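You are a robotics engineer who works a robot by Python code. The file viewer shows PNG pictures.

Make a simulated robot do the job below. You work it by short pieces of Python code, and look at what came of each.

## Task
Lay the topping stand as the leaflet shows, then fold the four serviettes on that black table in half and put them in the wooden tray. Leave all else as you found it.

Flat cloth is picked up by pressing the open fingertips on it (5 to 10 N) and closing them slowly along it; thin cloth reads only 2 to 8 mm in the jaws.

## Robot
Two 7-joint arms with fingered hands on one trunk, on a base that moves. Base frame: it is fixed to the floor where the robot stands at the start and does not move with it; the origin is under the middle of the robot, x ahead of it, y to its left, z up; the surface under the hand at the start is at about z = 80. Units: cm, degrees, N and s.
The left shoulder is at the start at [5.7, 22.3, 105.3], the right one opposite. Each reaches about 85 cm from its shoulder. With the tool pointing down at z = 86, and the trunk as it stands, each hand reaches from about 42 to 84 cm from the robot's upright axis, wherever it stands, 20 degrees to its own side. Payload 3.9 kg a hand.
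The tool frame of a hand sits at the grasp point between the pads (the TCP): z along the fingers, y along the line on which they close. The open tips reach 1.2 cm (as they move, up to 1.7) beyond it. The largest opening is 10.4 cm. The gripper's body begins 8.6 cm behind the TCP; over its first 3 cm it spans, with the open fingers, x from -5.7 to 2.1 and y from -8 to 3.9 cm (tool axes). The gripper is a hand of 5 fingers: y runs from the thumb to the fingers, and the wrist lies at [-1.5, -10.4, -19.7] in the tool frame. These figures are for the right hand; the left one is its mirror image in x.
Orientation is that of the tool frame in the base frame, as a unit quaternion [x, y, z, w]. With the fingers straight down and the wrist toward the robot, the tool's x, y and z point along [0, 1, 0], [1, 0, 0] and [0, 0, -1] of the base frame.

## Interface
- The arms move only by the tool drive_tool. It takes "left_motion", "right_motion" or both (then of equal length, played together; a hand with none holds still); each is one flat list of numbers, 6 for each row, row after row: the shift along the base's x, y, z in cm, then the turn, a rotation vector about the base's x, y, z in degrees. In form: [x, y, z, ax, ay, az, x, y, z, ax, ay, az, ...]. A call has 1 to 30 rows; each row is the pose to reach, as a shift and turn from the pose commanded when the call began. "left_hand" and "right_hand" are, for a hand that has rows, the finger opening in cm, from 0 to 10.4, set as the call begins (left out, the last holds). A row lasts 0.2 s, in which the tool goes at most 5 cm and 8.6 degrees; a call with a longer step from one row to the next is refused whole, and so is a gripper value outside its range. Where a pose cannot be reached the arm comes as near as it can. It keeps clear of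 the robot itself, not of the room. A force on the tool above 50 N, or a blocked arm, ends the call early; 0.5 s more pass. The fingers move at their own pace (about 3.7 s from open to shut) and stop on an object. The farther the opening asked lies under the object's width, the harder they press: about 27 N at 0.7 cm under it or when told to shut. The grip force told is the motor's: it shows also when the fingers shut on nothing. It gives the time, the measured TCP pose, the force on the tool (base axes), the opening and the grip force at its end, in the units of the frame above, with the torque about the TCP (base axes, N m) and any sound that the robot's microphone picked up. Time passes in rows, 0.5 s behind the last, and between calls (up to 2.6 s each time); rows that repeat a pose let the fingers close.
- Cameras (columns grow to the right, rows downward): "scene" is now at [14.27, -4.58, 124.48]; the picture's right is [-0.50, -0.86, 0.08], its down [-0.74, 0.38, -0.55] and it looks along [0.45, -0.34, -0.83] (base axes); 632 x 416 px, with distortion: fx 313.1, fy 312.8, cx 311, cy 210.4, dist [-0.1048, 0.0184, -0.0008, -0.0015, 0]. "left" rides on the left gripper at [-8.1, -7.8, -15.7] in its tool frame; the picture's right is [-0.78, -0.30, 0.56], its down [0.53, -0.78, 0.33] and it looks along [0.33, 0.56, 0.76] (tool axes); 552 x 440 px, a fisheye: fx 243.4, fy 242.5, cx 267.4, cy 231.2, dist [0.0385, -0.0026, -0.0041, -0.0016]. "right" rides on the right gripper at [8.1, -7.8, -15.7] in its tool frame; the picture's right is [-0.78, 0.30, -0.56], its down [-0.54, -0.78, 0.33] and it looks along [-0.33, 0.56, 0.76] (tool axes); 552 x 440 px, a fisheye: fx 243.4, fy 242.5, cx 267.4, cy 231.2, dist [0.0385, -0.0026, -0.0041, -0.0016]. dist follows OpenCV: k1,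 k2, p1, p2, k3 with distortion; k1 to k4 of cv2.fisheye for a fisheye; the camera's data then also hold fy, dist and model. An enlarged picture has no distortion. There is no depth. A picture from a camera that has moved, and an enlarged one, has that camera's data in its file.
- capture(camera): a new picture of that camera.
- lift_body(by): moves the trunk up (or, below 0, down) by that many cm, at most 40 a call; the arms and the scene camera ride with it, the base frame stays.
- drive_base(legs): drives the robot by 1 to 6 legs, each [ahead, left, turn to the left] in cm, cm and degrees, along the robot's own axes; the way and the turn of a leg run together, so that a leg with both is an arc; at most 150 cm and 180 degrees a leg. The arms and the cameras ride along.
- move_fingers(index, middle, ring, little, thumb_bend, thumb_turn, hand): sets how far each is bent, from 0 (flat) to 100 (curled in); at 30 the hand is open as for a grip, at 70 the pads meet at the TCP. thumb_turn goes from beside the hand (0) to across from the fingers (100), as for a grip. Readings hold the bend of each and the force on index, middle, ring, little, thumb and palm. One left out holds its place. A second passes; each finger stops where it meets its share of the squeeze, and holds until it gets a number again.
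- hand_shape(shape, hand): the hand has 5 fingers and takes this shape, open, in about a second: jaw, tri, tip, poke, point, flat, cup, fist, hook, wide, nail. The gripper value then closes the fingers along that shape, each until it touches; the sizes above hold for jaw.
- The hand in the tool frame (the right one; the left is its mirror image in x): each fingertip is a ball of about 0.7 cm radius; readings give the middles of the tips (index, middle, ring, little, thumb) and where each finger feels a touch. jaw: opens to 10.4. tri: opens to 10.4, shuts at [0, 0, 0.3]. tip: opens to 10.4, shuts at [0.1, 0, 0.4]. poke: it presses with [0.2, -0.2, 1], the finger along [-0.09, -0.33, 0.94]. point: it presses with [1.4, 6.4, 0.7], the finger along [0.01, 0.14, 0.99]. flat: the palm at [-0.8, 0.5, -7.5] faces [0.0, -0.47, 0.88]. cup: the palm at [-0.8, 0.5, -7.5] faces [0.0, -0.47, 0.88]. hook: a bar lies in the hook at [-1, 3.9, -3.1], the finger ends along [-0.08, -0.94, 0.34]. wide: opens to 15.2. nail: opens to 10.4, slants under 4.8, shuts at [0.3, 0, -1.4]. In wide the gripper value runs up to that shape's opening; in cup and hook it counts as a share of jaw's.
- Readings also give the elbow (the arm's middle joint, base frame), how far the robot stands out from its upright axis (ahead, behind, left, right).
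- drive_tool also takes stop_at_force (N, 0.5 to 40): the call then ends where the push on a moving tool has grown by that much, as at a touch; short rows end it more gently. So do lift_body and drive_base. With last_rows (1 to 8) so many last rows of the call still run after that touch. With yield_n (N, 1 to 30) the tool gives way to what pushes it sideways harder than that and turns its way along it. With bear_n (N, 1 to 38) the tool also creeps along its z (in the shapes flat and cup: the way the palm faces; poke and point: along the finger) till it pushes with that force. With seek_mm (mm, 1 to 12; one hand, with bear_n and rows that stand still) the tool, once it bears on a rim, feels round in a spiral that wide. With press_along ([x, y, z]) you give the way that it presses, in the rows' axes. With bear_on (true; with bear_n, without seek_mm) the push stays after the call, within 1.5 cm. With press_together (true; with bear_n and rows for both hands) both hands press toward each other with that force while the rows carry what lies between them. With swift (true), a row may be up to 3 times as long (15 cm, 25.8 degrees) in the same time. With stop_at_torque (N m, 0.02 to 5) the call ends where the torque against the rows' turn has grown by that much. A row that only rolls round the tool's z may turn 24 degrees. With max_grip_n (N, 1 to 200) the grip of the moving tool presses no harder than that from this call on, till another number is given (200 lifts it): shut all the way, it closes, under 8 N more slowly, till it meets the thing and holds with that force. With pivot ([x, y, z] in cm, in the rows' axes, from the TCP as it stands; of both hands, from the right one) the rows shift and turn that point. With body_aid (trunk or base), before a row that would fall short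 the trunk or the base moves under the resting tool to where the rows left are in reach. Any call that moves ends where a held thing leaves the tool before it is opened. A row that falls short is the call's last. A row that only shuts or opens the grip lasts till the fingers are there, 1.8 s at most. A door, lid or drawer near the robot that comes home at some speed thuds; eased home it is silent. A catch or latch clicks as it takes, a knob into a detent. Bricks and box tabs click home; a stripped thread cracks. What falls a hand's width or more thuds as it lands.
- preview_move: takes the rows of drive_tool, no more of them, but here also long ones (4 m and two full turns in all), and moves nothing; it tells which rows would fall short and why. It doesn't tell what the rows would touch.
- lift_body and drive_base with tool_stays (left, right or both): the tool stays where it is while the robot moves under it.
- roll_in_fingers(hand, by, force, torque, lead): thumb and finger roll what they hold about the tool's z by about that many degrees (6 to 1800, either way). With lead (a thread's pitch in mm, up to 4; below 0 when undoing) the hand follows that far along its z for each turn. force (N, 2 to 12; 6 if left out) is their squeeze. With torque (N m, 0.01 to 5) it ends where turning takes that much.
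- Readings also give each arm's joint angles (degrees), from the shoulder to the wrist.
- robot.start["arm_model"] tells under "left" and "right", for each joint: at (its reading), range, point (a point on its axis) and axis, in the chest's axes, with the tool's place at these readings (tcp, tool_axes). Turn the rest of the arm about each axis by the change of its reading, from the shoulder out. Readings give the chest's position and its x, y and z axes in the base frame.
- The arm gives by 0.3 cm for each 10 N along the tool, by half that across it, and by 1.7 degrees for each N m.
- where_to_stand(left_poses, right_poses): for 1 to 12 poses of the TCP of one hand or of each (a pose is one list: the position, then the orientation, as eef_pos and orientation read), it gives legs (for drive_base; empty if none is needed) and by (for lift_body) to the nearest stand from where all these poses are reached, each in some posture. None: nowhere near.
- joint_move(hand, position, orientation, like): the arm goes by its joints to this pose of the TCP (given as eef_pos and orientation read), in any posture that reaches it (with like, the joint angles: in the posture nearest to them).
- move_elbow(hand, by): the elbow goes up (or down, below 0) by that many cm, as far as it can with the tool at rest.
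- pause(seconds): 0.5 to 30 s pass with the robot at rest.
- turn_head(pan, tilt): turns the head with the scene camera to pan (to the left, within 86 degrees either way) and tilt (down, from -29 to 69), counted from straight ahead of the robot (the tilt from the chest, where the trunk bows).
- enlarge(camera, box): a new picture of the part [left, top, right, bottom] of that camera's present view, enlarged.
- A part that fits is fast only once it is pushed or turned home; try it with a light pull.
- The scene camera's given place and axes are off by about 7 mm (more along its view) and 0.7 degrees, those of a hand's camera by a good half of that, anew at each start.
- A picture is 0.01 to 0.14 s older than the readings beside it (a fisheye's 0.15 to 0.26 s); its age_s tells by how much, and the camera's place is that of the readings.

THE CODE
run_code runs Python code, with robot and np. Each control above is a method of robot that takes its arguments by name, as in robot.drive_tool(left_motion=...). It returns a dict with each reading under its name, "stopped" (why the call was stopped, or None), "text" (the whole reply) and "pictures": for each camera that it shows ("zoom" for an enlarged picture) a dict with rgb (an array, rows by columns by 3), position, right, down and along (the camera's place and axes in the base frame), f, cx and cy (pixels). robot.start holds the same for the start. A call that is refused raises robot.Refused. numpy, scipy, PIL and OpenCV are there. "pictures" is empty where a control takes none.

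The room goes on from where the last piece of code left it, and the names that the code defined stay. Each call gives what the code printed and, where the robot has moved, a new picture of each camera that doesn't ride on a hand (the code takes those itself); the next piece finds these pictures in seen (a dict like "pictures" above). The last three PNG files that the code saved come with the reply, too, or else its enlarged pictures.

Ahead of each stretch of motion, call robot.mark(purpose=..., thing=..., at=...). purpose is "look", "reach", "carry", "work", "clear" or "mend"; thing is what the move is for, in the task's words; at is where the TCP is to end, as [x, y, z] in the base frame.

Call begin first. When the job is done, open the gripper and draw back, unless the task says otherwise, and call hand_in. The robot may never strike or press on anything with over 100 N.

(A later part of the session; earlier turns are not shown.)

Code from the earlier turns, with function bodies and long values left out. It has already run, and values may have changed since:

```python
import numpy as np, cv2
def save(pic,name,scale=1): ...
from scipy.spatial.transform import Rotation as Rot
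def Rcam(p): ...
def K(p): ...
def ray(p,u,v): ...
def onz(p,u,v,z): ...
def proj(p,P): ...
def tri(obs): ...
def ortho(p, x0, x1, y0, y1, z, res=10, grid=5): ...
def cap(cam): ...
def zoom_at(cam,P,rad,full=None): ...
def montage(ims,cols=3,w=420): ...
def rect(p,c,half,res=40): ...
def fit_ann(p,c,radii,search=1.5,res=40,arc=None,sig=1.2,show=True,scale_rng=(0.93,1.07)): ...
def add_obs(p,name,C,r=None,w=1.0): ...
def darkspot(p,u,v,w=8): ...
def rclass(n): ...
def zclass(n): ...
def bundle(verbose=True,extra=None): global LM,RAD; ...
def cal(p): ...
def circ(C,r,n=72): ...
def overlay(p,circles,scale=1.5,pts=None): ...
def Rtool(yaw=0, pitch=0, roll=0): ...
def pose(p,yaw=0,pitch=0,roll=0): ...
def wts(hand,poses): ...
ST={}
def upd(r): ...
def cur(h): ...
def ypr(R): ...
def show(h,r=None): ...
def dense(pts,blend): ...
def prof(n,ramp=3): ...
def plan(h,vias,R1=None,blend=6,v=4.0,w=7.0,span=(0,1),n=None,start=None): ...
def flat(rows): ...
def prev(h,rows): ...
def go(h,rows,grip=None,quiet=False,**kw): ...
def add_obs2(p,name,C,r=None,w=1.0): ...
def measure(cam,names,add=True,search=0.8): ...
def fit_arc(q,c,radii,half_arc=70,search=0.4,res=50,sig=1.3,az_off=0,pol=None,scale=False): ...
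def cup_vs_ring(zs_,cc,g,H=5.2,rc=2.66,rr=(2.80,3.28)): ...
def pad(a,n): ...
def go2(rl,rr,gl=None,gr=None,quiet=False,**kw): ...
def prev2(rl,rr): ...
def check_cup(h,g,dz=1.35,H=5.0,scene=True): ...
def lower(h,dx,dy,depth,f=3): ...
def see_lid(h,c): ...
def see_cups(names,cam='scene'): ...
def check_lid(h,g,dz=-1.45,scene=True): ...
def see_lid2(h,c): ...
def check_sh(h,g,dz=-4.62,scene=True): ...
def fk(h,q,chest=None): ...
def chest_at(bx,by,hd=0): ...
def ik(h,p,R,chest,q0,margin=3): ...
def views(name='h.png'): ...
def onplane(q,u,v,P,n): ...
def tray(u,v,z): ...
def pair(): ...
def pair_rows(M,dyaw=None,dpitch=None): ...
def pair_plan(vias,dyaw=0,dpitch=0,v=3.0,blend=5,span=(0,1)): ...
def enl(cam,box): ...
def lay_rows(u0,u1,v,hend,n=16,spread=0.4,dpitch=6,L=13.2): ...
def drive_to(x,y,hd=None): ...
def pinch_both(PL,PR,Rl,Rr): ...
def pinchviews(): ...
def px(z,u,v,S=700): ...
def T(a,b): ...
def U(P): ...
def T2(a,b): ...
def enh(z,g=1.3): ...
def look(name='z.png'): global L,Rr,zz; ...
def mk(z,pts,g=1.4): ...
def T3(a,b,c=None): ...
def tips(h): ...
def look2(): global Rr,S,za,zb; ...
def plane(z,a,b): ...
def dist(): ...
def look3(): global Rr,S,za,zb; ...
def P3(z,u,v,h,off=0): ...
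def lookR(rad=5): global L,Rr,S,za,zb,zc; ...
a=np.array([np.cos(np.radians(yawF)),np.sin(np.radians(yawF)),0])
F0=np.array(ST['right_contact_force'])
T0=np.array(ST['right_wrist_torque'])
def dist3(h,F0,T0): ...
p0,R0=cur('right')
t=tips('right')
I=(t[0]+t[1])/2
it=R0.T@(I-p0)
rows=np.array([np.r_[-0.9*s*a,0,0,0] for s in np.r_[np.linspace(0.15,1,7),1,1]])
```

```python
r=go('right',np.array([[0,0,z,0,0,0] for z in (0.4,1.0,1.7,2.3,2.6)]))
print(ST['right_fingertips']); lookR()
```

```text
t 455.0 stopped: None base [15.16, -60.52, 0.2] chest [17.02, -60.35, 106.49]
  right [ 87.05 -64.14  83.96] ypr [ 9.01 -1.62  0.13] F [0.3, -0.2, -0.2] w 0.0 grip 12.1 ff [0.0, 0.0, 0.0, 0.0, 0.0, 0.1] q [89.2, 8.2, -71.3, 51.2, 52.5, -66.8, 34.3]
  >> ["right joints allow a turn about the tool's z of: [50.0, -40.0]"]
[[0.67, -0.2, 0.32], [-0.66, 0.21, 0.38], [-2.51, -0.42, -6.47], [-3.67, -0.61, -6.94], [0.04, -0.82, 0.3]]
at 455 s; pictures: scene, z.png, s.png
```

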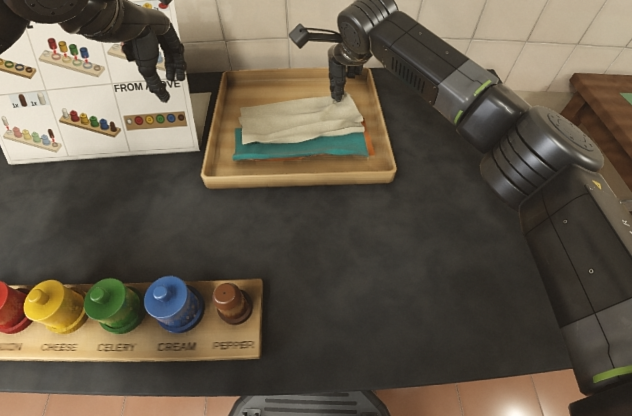

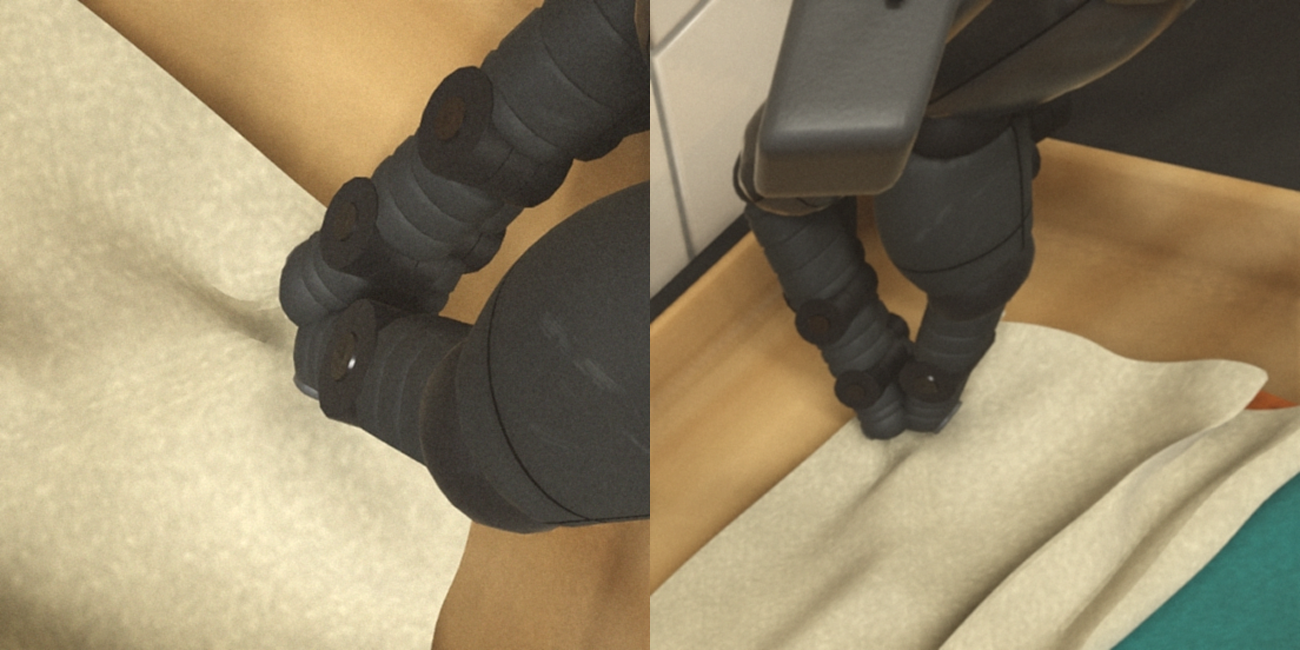

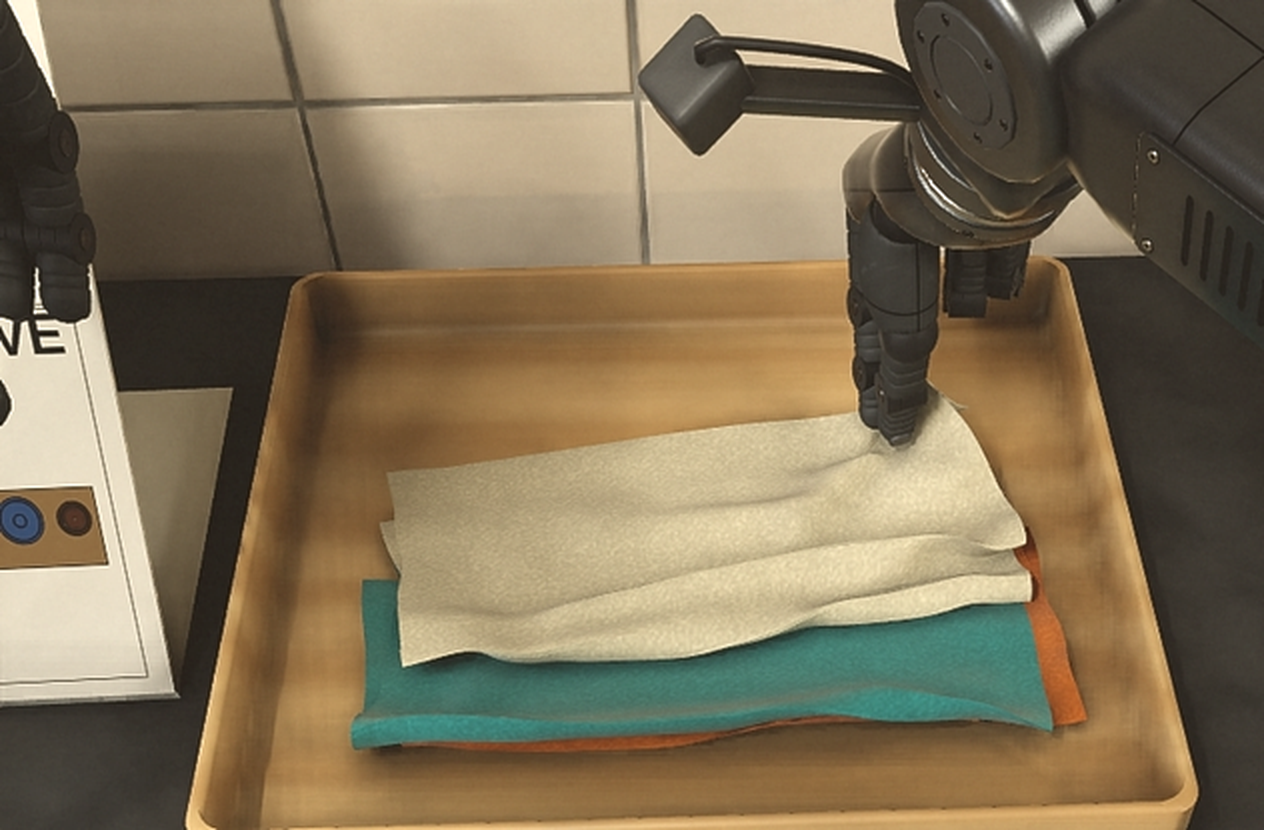

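```python
p,R=cur('right'); print(U(p))
rows=plan('right',[tray(4.3,-8.3,87.0),tray(1.8,-7.7,89.5)],Rtool(10,0,0),v=1.2,blend=3); print(len(rows))
r=prev('right',rows); assert 'every row is in reach' in r['text']
r=go('right',rows)
print(ST['right_fingertips'])
Rr=cal(cap('right')); S=cal(cap('scene')); L=cal(cap('left'))
za=zoom_at('right',tray(2,-4,84),13,Rr); zb=zoom_at('scene',tray(2,0,84),18,S); zc=zoom_at('left',tray(1,2,83),15,L)
save(montage([mk(za,[],1.3),mk(zc,[],1.3)],2,650),'z.png'); save(mk(zb,[],1.3),'s.png',2)
```

```text
[ 5.2 -8.8 84. ]
9
preview right 9 every row is in reach
right fingertips at the last pose, as now bent (base frame): [[83.2, -62.6, 89.2], [83.8, -63.9, 89.1], [83.6, -65.8, 96.0], [83.6, -67.0, 96.5], [82.7, -63.4, 89.2]]
t 457.1 stopped: None base [15.16, -60.52, 0.2] chest [17.01, -60.36, 106.49]
  right [ 83.51 -63.2   89.55] ypr [ 9.82  0.15 -0.18] F [0.5, -0.3, -0.3] w 0.0 grip 12.2 ff [0.0, 0.1, 0.0, 0.0, 0.0, 0.0] q [91.8, 12.8, -69.7, 66.3, 51.5, -75.6, 40.9]
  >> ["right joints allow a turn about the tool's z of: [70.0, -70.0]"]
[[0.67, -0.2, 0.32], [-0.66, 0.21, 0.38], [-2.51, -0.42, -6.47], [-3.67, -0.61, -6.94], [-0.03, -0.88, 0.3]]
at 457 s; pictures: scene, z.png, s.png
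```

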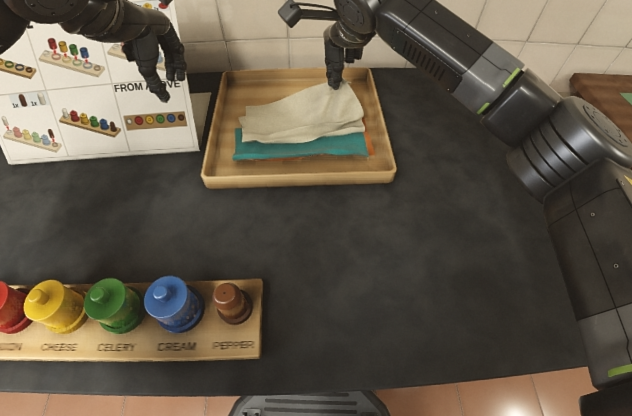

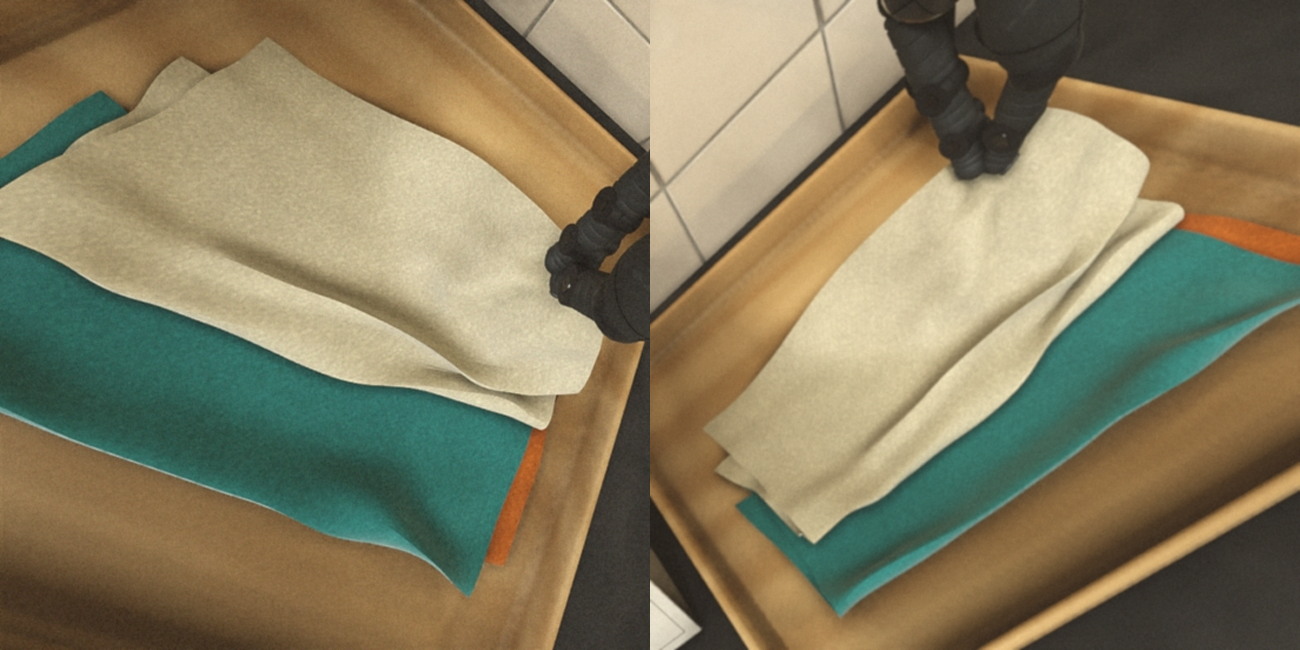

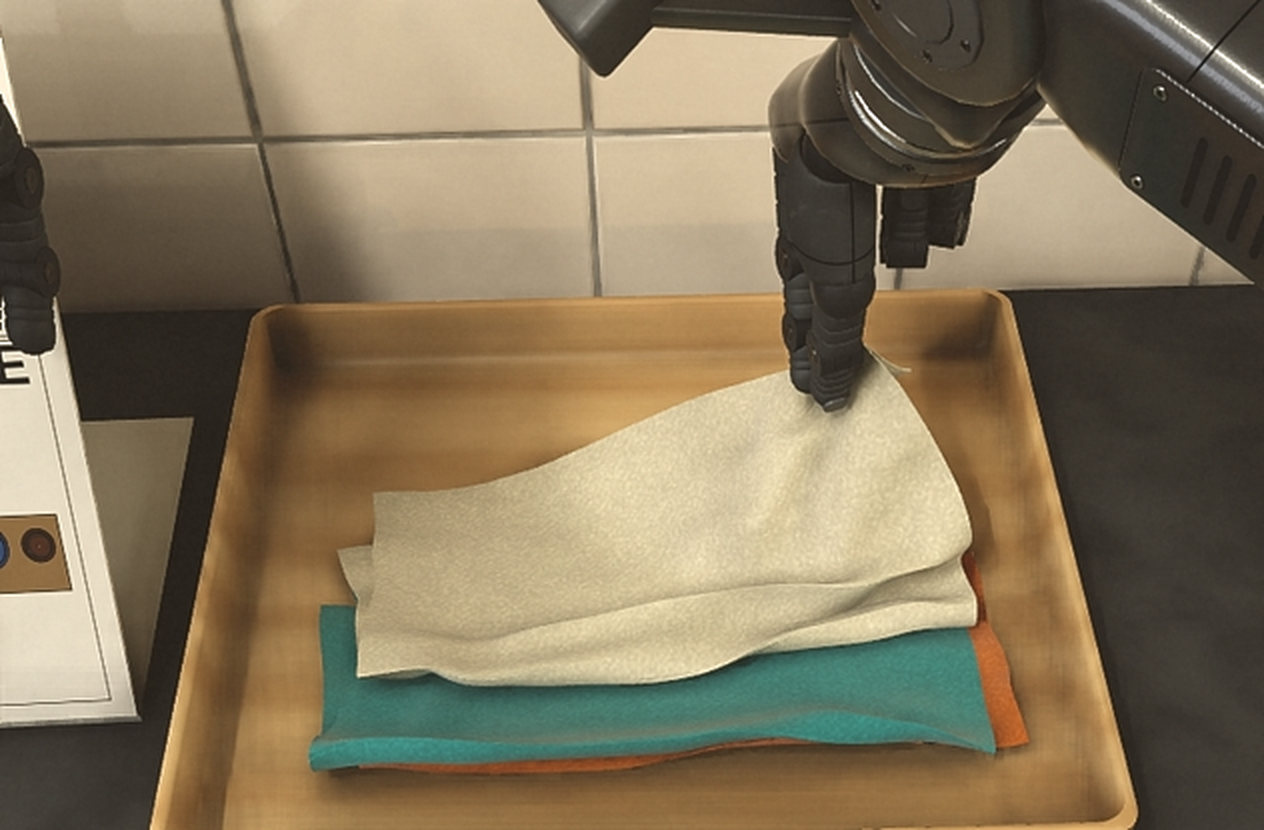

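```python
k=552/650
for nme,z_,u_,v_ in [('FL top',za,267,38),('FL low',za,181,57),('edge',za,360,100),('FL top',zc,704-650,429),('FL low',zc,716-650,471)]: print(nme,U(onz(z_,u_*k,v_*k,81.05)))
for u_,v_ in [(374,493),(338,550),(470,490)]: print('scene',U(onz(zb,u_/2,v_/2,81.05)))
P=tray(2.9,9.5,84.5); print(P)
rows=plan('left',[[71,-44.3,90],[76,-45.5,85.6],P+[0,0,0.4]],Rtool(2,-1,0),v=2.6,blend=4,span=(0.5,1)); print(len(rows))
r=prev('left',rows); print(r['text'][:200])
p0,R0=cur('left'); pr,Rr0=cur('right'); cr=pr+Rr0@np.array([8.1,-7.8,-15.7])
print([round(float(np.linalg.norm(p0+w[:3]+Rot.from_rotvec(w[3:],degrees=True).as_matrix()@R0@np.array([-8.1,-7.8,-15.7])-cr)),1) for w in rows])
```

```text
FL top [ 5.9 11.6 81. ]
FL low [ 2.3 12.8 81. ]
edge [ 6.3  6.1 81. ]
FL top [ 6.3 11.7 81. ]
FL low [ 2.6 12.9 81. ]
scene [ 4.9 11.7 81. ]
scene [ 1.4 13.  81. ]
scene [ 5.   7.7 81. ]
[ 83.4  -46.01  84.5 ]
13
preview left 13 every row is in reach
left fingertips at the last pose, as now bent (base frame): [[85.8, -46.8, 84.4], [85.7, -45.1, 84.5], [82.7, -43.6, 90.4], [82.6, -42.5, 91.1], [80.9, -46.1, 84.6]]
every row is in reach
left fingertips at the last pose, as now bent (base frame): [[85.8, -46.8, 84.4], [85.7, -45.1, 84.5], [82.7, -43.6, 90.4], [82.6, -42.5, 91.1], [80.9, -46.1, 84.6]]
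[18.9, 18.0, 16.5, 14.9, 13.4, 12.0, 10.3, 8.5, 6.8, 5.4, 4.9, 5.1, 5.3]
at 457 s; pictures: scene
```

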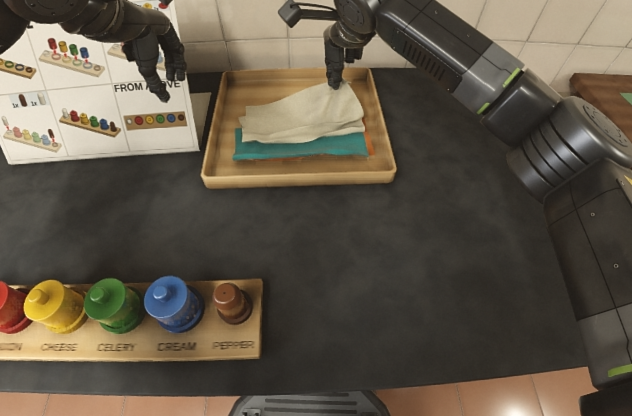

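```python
P=tray(3.6,9.2,84.5)
rl=plan('left',[[71,-44.3,90],[76,-45.5,85.6],P+[0,0,0.2]],Rtool(4,-1,0),v=2.6,blend=4,span=(0.5,1))
rr=plan('right',[cur('right')[0]],Rtool(10,0,8),n=len(rl),span=(0,0.6)) if False else np.array([np.r_[0,0,0,Rot.from_matrix(Rtool(10,0,8*min(1,(i+1)/7))@cur('right')[1].T).as_rotvec(degrees=True)] for i in range(len(rl))])
r=prev2(rl,rr); assert 'every row is in reach' in r['text']
r=go2(rl,rr,2.7,None)
print(ST['left_fingertips'])
L=cal(cap('left')); S=cal(cap('scene'))
za=zoom_at('left',P-[0,0,2.5],6,L); zb=zoom_at('scene',P-[0,0,2],9,S)
tp=tips('left')[[0,1,4]]; pts=list(tp)+[np.r_[t[:2],81.0] for t in tp]
save(montage([mk(za,pts,1.3),mk(zb,pts,1.3)],2,700),'z.png')
```

```text
preview 13 every row is in reach
left fingertips at the last pose, as now bent (base frame): [[86.5, -46.9, 84.2], [86.4, -45.2, 84.3], [83.3, -43.8, 90.2], [83.2, -42.8, 90.9], [81.6, -46.5, 84.4]]
right fingertips at the last pose, as now bent (base frame): [[83.2, -62.5, 89.3], [83.8, -63.8, 89.0], [83.7, -66.7, 95.6], [83.8, -67.9, 95.9], [82.6, -63.3, 89.2]]
t 460.2 stopped: None base [15.16, -60.52, 0.2] chest [17.12, -60.45, 106.43]
  left [ 84.12 -46.37  84.71] ypr [ 3.73 -1.05  0.12] F [0.2, 0.3, 0.1] w 2.72 grip 0.1 ff [0.0, 0.0, 0.0, 0.0, 0.1, 0.0] q [94.8, 25.7, -84.4, 71.3, 56.9, -69.3, 53.5]
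  right [ 83.53 -63.27  89.47] ypr [ 9.99 -0.16  8.4 ] F [-0.1, -0.3, -0.1] w 0.0 grip 12.2 ff [0.0, 0.0, 0.0, 0.0, 0.1, 0.1] q [90.1, 15.9, -67.0, 67.4, 56.8, -71.2, 41.0]
  >> ["left joints allow a turn about the tool's z of: [80.0, -70.0]", "right joints allow a turn about the tool's z of: [70.0, -60.0]"]
[[-0.87, 2.07, 0.41], [0.78, 2.06, 0.43], [2.47, -0.7, -5.48], [3.57, -0.81, -6.18], [0.01, -2.15, 0.3]]
at 460 s; pictures: scene, z.png
```

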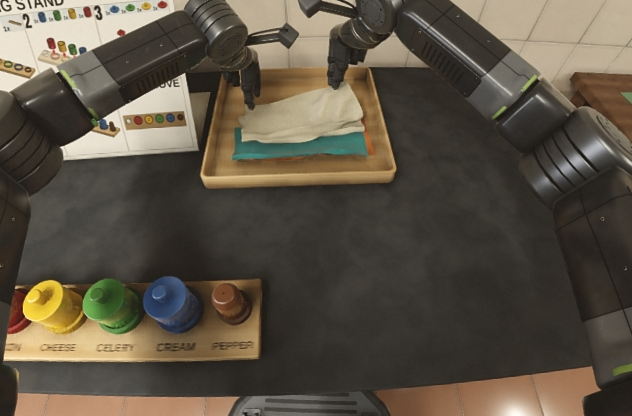

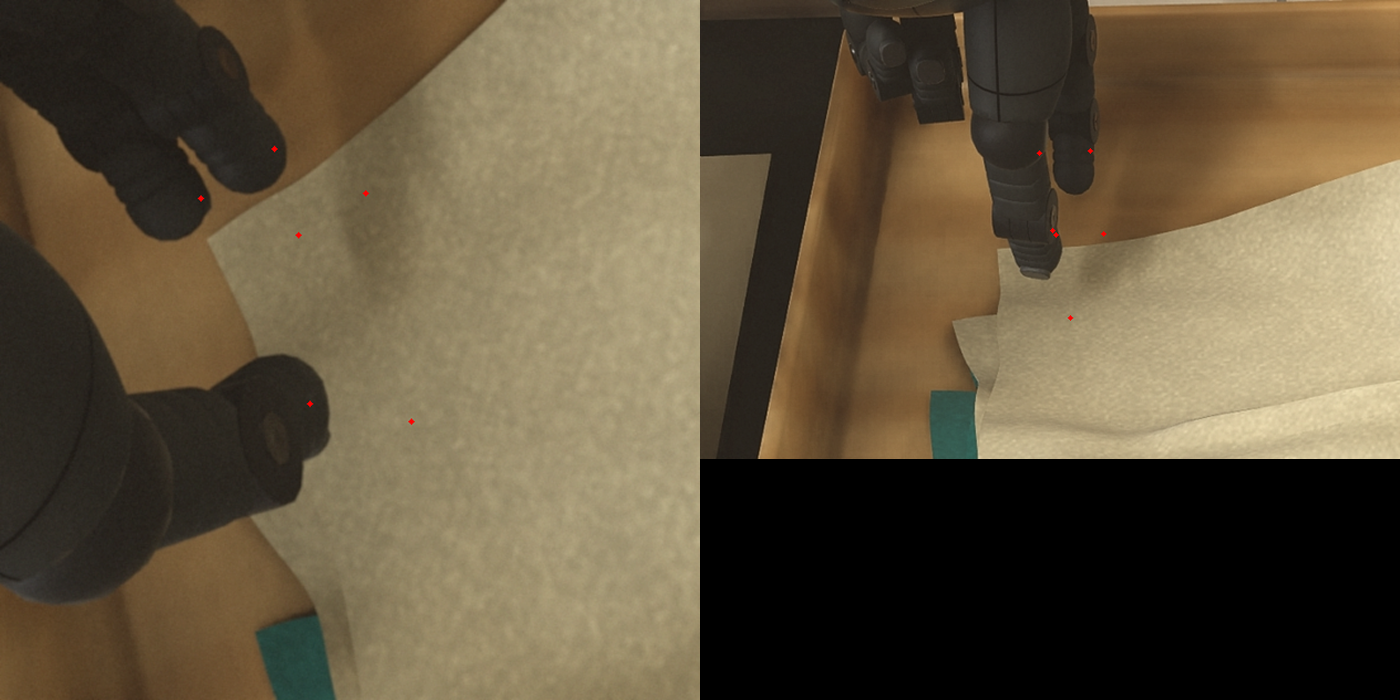

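```python
p,R=cur('left'); aL=np.array([np.cos(np.radians(4)),np.sin(np.radians(4)),0])
P=p+0.33*aL+[0,-0.25,0]; P[2]=82.3
rows=plan('left',[P],Rtool(4,-1.1,0),n=3); r=prev('left',rows); assert 'every row is in reach' in r['text']
r=go('left',np.vstack([rows,rows[-1:]]),quiet=True); FL0=np.array(ST['left_contact_force']); TL0=np.array(ST['left_wrist_torque'])
r=go('left',np.array([[0,0,-0.2,0,0,0]]+[[0,0,-0.4,0,0,0]]*4),bear_n=8)
dist3('left',FL0,TL0)
def lookL(rad=5):
    global Rr,S,L,za,zb,zc
    Rr=cal(cap('right')); S=cal(cap('scene')); L=cal(cap('left')); P=cur('left')[0]
    za=zoom_at('left',P,rad,L); zb=zoom_at('scene',tray(2,0,84),18,S); zc=zoom_at('right',P,rad+2,Rr)
    save(montage([mk(za,[],1.4),mk(zc,[],1.4)],2,650),'z.png'); save(mk(zb,[],1.3),'s.png',2)
lookL()
```

```text
preview left 3 every row is in reach
left fingertips at the last pose, as now bent (base frame): [[86.6, -47.2, 81.8], [86.5, -45.5, 81.8], [83.6, -44.1, 87.8], [83.5, -43.0, 88.5], [82.3, -46.7, 82.0]]
t 462.4 stopped: None base [15.16, -60.52, 0.2] chest [16.96, -60.46, 106.44]
  left [ 84.48 -46.63  82.  ] ypr [ 4.21 -1.13  0.04] F [-1.0, 0.9, 9.9] w 2.63 grip 0.1 ff [0.0, 0.0, 0.1, 0.0, 0.0, 0.0] q [92.0, 24.4, -84.6, 69.0, 54.7, -67.0, 54.2]
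  >> ["left joints allow a turn about the tool's z of: [70.0, -70.0]"]
left F [-1.1  0.5  9.7] fingers 1.2 thumb 8.5 z [81.59 81.53 81.66] D 4.24
at 462 s; pictures: scene, z.png, s.png
```

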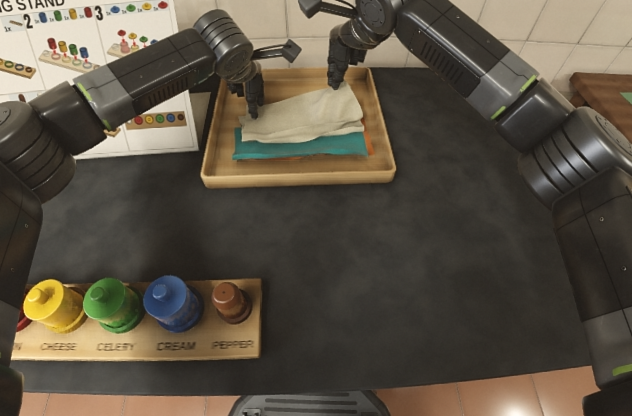

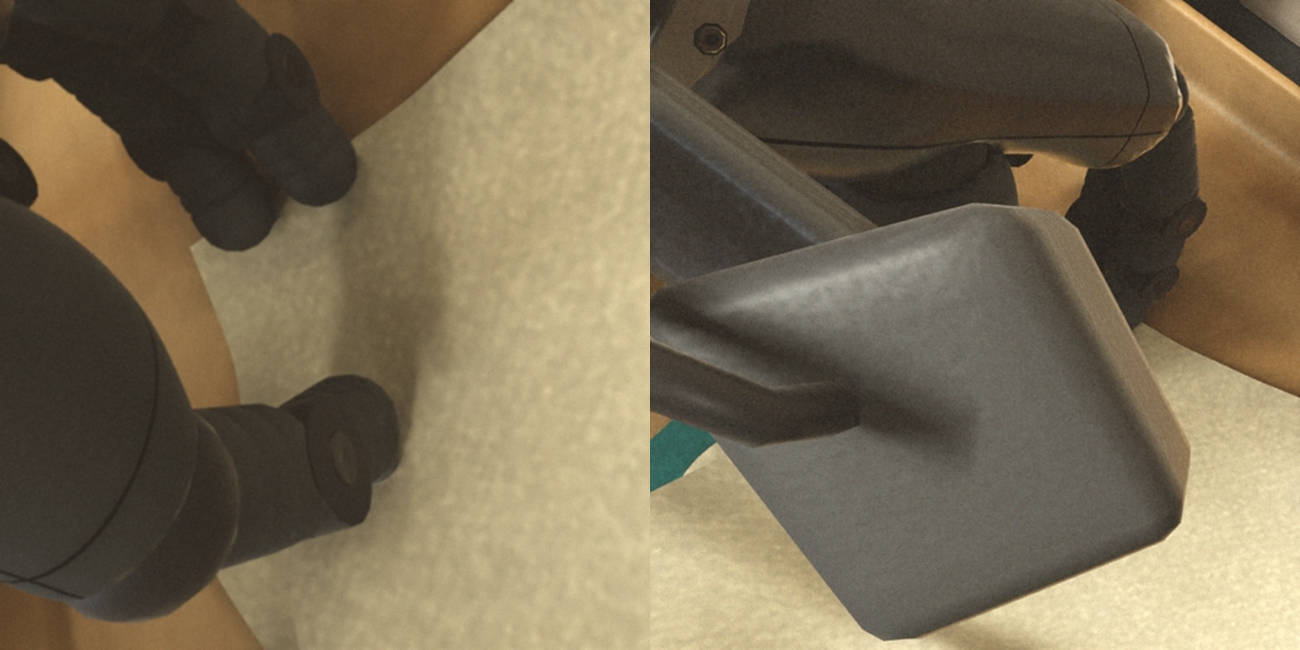

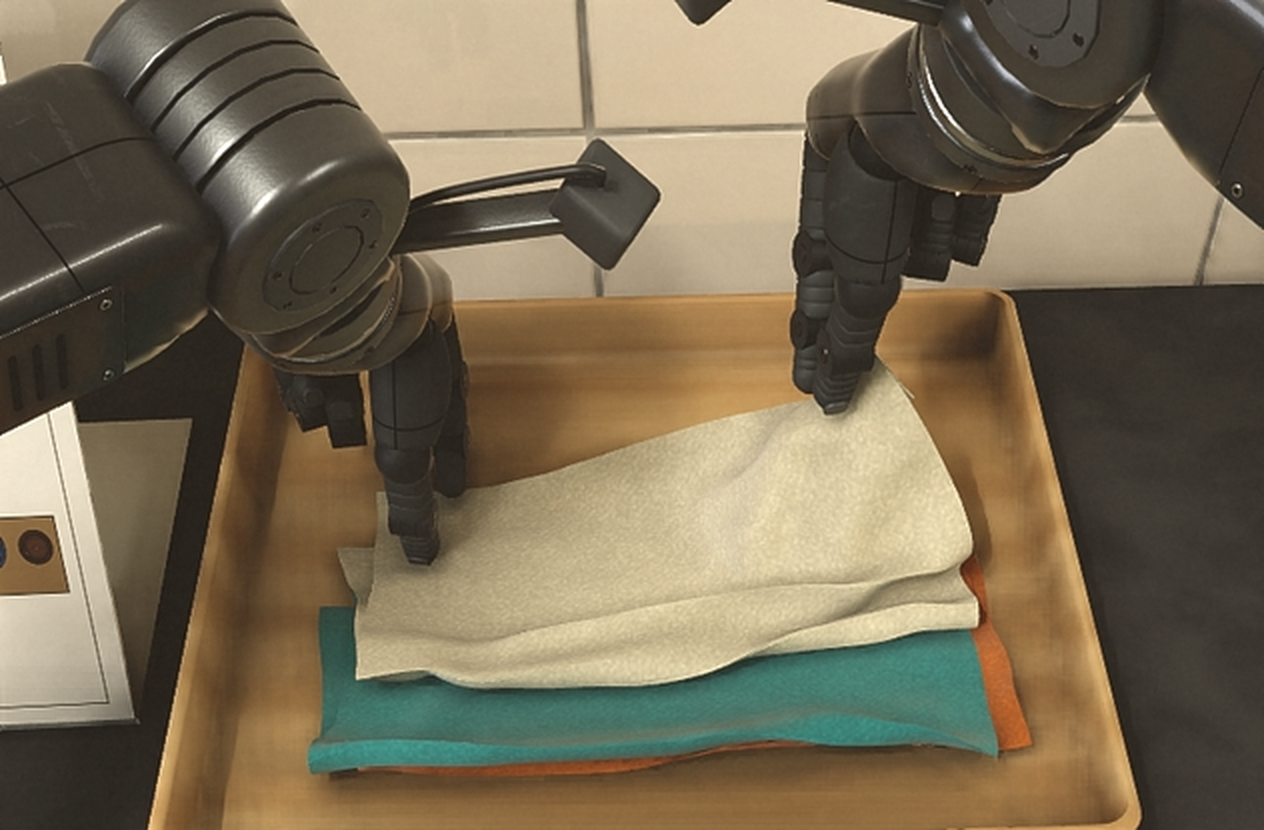

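```python
p0,R0=cur('left'); rows=[]
for s in (0.5,1,1,1):
    Rk=Rtool(4.2,-1.13-1.6*s,0.04); rows.append(np.r_[0,0,0,Rot.from_matrix(Rk@R0.T).as_rotvec(degrees=True)])
r=go('left',np.array(rows),bear_n=8); dist3('left',FL0,TL0)
```

```text
t 463.4 stopped: None base [15.16, -60.52, 0.2] chest [17.01, -60.46, 106.44]
  left [ 84.56 -46.64  81.99] ypr [ 4.14 -2.2  -0.16] F [-0.3, -0.3, 8.2] w 2.74 grip 0.0 ff [0.1, 0.1, 0.0, 0.0, 0.0, 0.0] q [92.1, 24.0, -84.3, 67.6, 56.1, -67.3, 52.8]
  >> ["left joints allow a turn about the tool's z of: [70.0, -60.0]"]
left F [-0.4 -0.7  8. ] fingers 5.2 thumb 2.8 z [81.48 81.48 81.78] D 4.12
at 463 s; pictures: scene
```

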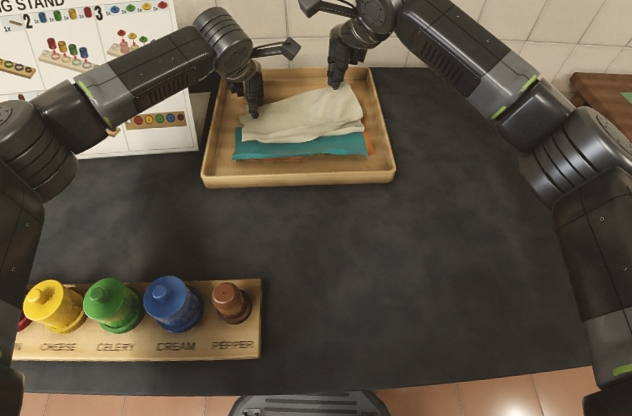

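```python
p0,R0=cur('left'); rows=[]
for s in np.r_[np.linspace(0.15,1,7),1,1]:
    Rk=Rtool(4.14,-2.2-1.0*s,-0.1); rows.append(np.r_[-1.0*s*aL,Rot.from_matrix(Rk@R0.T).as_rotvec(degrees=True)])
r=go('left',np.array(rows),grip=0,bear_n=8,max_grip_n=12); print(ST['left_fingertips'])
r=go('left',np.array([[-0.15*z,0,z,0,0,0] for z in (0.4,1.0,1.7,2.4,2.9)])); print(ST['left_fingertips'])
lookL()
```

```text
t 466.0 stopped: None base [15.16, -60.52, 0.2] chest [16.99, -60.45, 106.44]
  left [ 83.5  -46.67  81.84] ypr [ 4.12 -3.31  0.36] F [-0.6, 0.7, 7.0] w 0.0 grip 11.9 ff [0.0, 0.1, 0.1, 0.0, 0.0, 0.0] q [92.0, 24.7, -84.2, 69.9, 56.2, -69.0, 53.5]
  >> ["left joints allow a turn about the tool's z of: [80.0, -70.0]"]
[[-0.93, -0.13, 0.3], [0.8, -0.06, 0.3], [2.42, -0.8, -6.08], [3.6, -0.81, -6.72], [0.02, -0.58, 0.1]]
t 467.6 stopped: None base [15.16, -60.52, 0.2] chest [17.1, -60.43, 106.43]
  left [ 83.02 -46.62  84.33] ypr [ 4.13 -3.39  0.28] F [0.5, 0.4, 0.0] w 0.0 grip 3.6 ff [0.0, 0.0, 0.1, 0.0, 0.0, 0.0] q [93.9, 25.6, -82.9, 72.1, 57.4, -72.1, 53.4]
  >> ["left joints allow a turn about the tool's z of: [80.0, -70.0]"]
[[-0.81, 0.2, 0.4], [0.93, -0.09, 0.22], [2.53, -0.39, -6.46], [3.74, -0.55, -6.95], [-0.02, -0.48, 0.1]]
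at 468 s; pictures: scene, z.png, s.png
```

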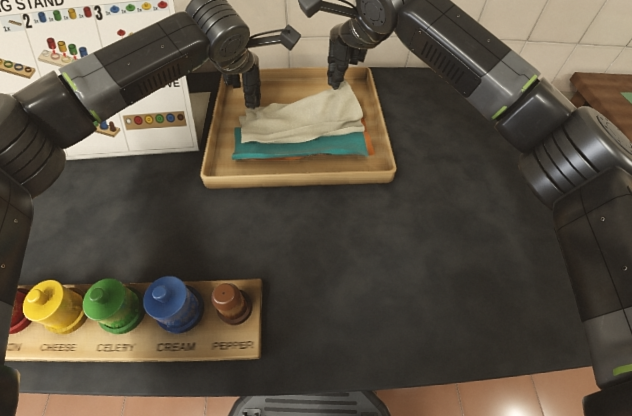

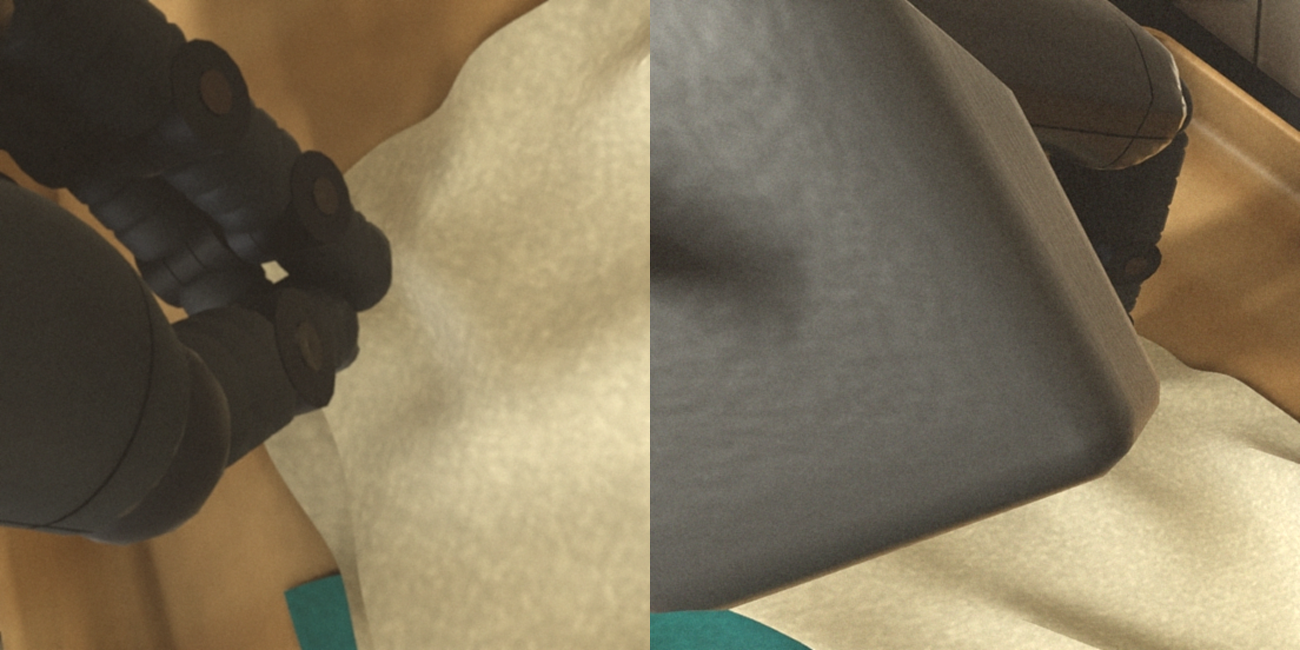

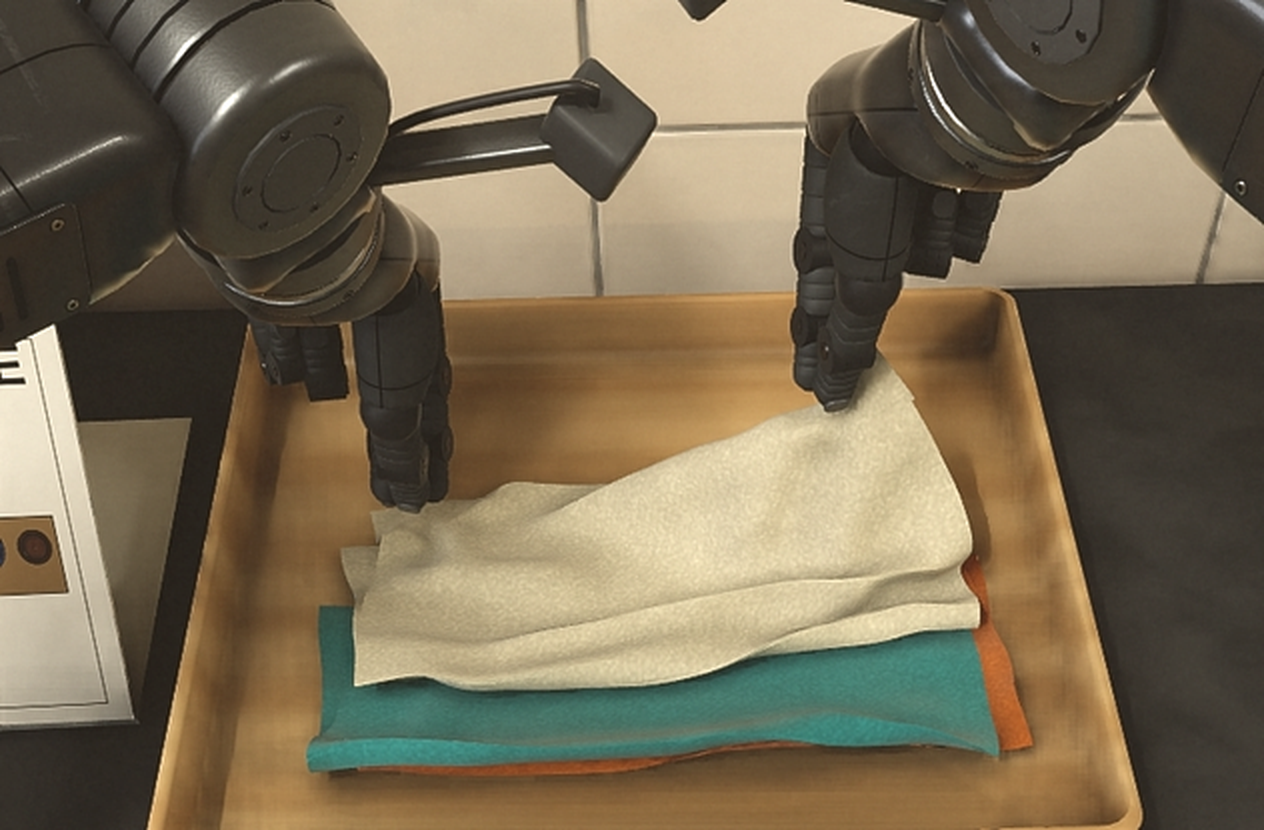

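```python
r=go('left',np.array([[0,0,0.1,0,0,0]]*3),grip=3.0)
print(ST['right_grasp_force'],ST['right_fingertips'])
L=cal(cap('left')); S=cal(cap('scene')); P=cur('left')[0]
za=zoom_at('left',P-[0,0,2.5],7,L); zb=zoom_at('scene',P-[0,3,2],9,S)
tp=tips('left')[[0,1,4]]; pts=list(tp)+[np.r_[t[:2],81.0] for t in tp]
save(montage([enh(za,1.3),enh(zb,1.3)],2,700),'z.png'); print([np.round(proj(z_,np.array(pts))*700/z_['rgb'].shape[1]) for z_ in (za,zb)])
```

```text
t 468.7 stopped: None base [15.16, -60.52, 0.2] chest [17.1, -60.44, 106.43]
  left [ 83.05 -46.61  84.42] ypr [ 4.13 -3.39  0.28] F [0.2, 0.2, -0.2] w 2.77 grip 0.1 ff [0.0, 0.0, 0.0, 0.0, 0.0, 0.0] q [94.0, 25.6, -82.9, 72.0, 57.5, -72.2, 53.3]
  >> ["left joints allow a turn about the tool's z of: [80.0, -70.0]"]
12.3 [[0.67, -0.2, 0.32], [-0.66, 0.21, 0.38], [-2.51, -0.42, -6.47], [-3.67, -0.61, -6.94], [0.04, -0.79, 0.25]]
[array([[274., 175.],
       [206., 212.],
       [309., 401.],
       [340., 203.],
       [277., 236.],
       [387., 408.]]), array([[302., 157.],
       [248., 155.],
       [265., 239.],
       [314., 229.],
       [262., 228.],
       [280., 320.]])]
at 469 s; pictures: scene, z.png
```

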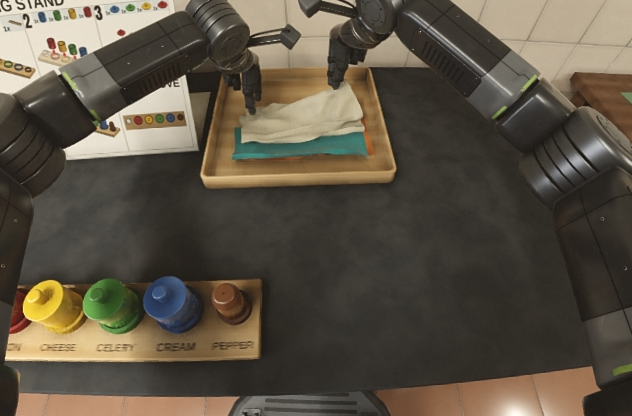

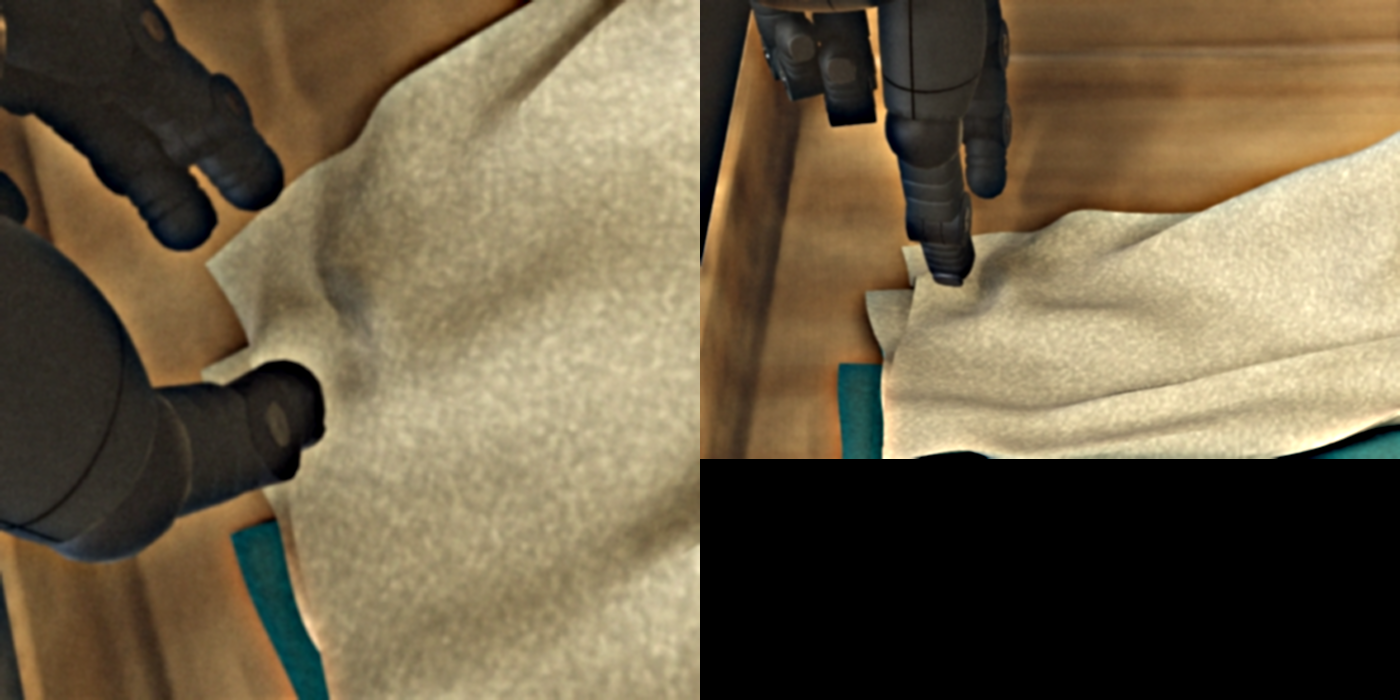

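```python
rl=plan('left',[[80,-45.6,85.3],[74,-44.8,86.5],[70.5,-43,91],[69.6,-40,96]],Rtool(-2,1,0),v=2.6,blend=4)
r=prev('left',rl); assert 'every row is in reach' in r['text']
r=go('left',rl)
rows=plan('right',[tray(-1.5,-7.0,90.6),tray(-4.8,-6.4,90.3)],Rtool(6,-6,4),v=1.2,blend=2)
r=prev('right',rows); assert 'every row is in reach' in r['text']
r=go('right',rows)
def lookT():
    global Rr,S,L,za,zb,zc
    Rr=cal(cap('right')); S=cal(cap('scene')); L=cal(cap('left'))
    za=zoom_at('right',tray(-1,-3,83),14,Rr); zb=zoom_at('scene',tray(0,0,84),18,S); zc=zoom_at('left',tray(-1,0,83),15,L)
    save(montage([mk(za,[],1.3),mk(zc,[],1.3)],2,650),'z.png'); save(mk(zb,[],1.3),'s.png',2)
lookT()
```

```text
preview left 12 every row is in reach
left fingertips at the last pose, as now bent (base frame): [[71.7, -41.0, 95.5], [71.9, -39.2, 95.6], [68.8, -37.4, 101.6], [68.9, -36.2, 102.3], [67.2, -39.9, 95.6]]
t 471.5 stopped: None base [15.16, -60.52, 0.2] chest [17.04, -60.38, 106.43]
  left [ 69.56 -39.95  96.  ] ypr [-1.79  0.74 -0.39] F [0.3, 0.2, 0.0] w 2.81 grip 0.1 ff [0.0, 0.0, 0.1, 0.0, 0.0, 0.0] q [102.8, 51.3, -76.2, 110.5, 66.6, -83.5, 56.3]
  >> ["left joints allow a turn about the tool's z of: [190.0, -150.0]"]
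preview right 9 every row is in reach
right fingertips at the last pose, as now bent (base frame): [[76.6, -61.7, 90.2], [77.1, -63.1, 89.9], [77.5, -65.3, 96.7], [77.4, -66.6, 97.1], [76.1, -62.5, 90.2]]
t 473.7 stopped: None base [15.16, -60.52, 0.2] chest [17.03, -60.36, 106.43]
  right [ 76.94 -62.4   90.36] ypr [ 6.14 -6.06  3.66] F [0.3, -0.3, -0.1] w 0.0 grip 11.1 ff [0.0, 0.0, 0.1, 0.0, 0.1, 0.0] q [91.3, 16.8, -68.3, 79.7, 56.2, -85.7, 52.2]
  >> ["right joints allow a turn about the tool's z of: [90.0, -90.0]"]
at 474 s; pictures: scene, z.png, s.png
```

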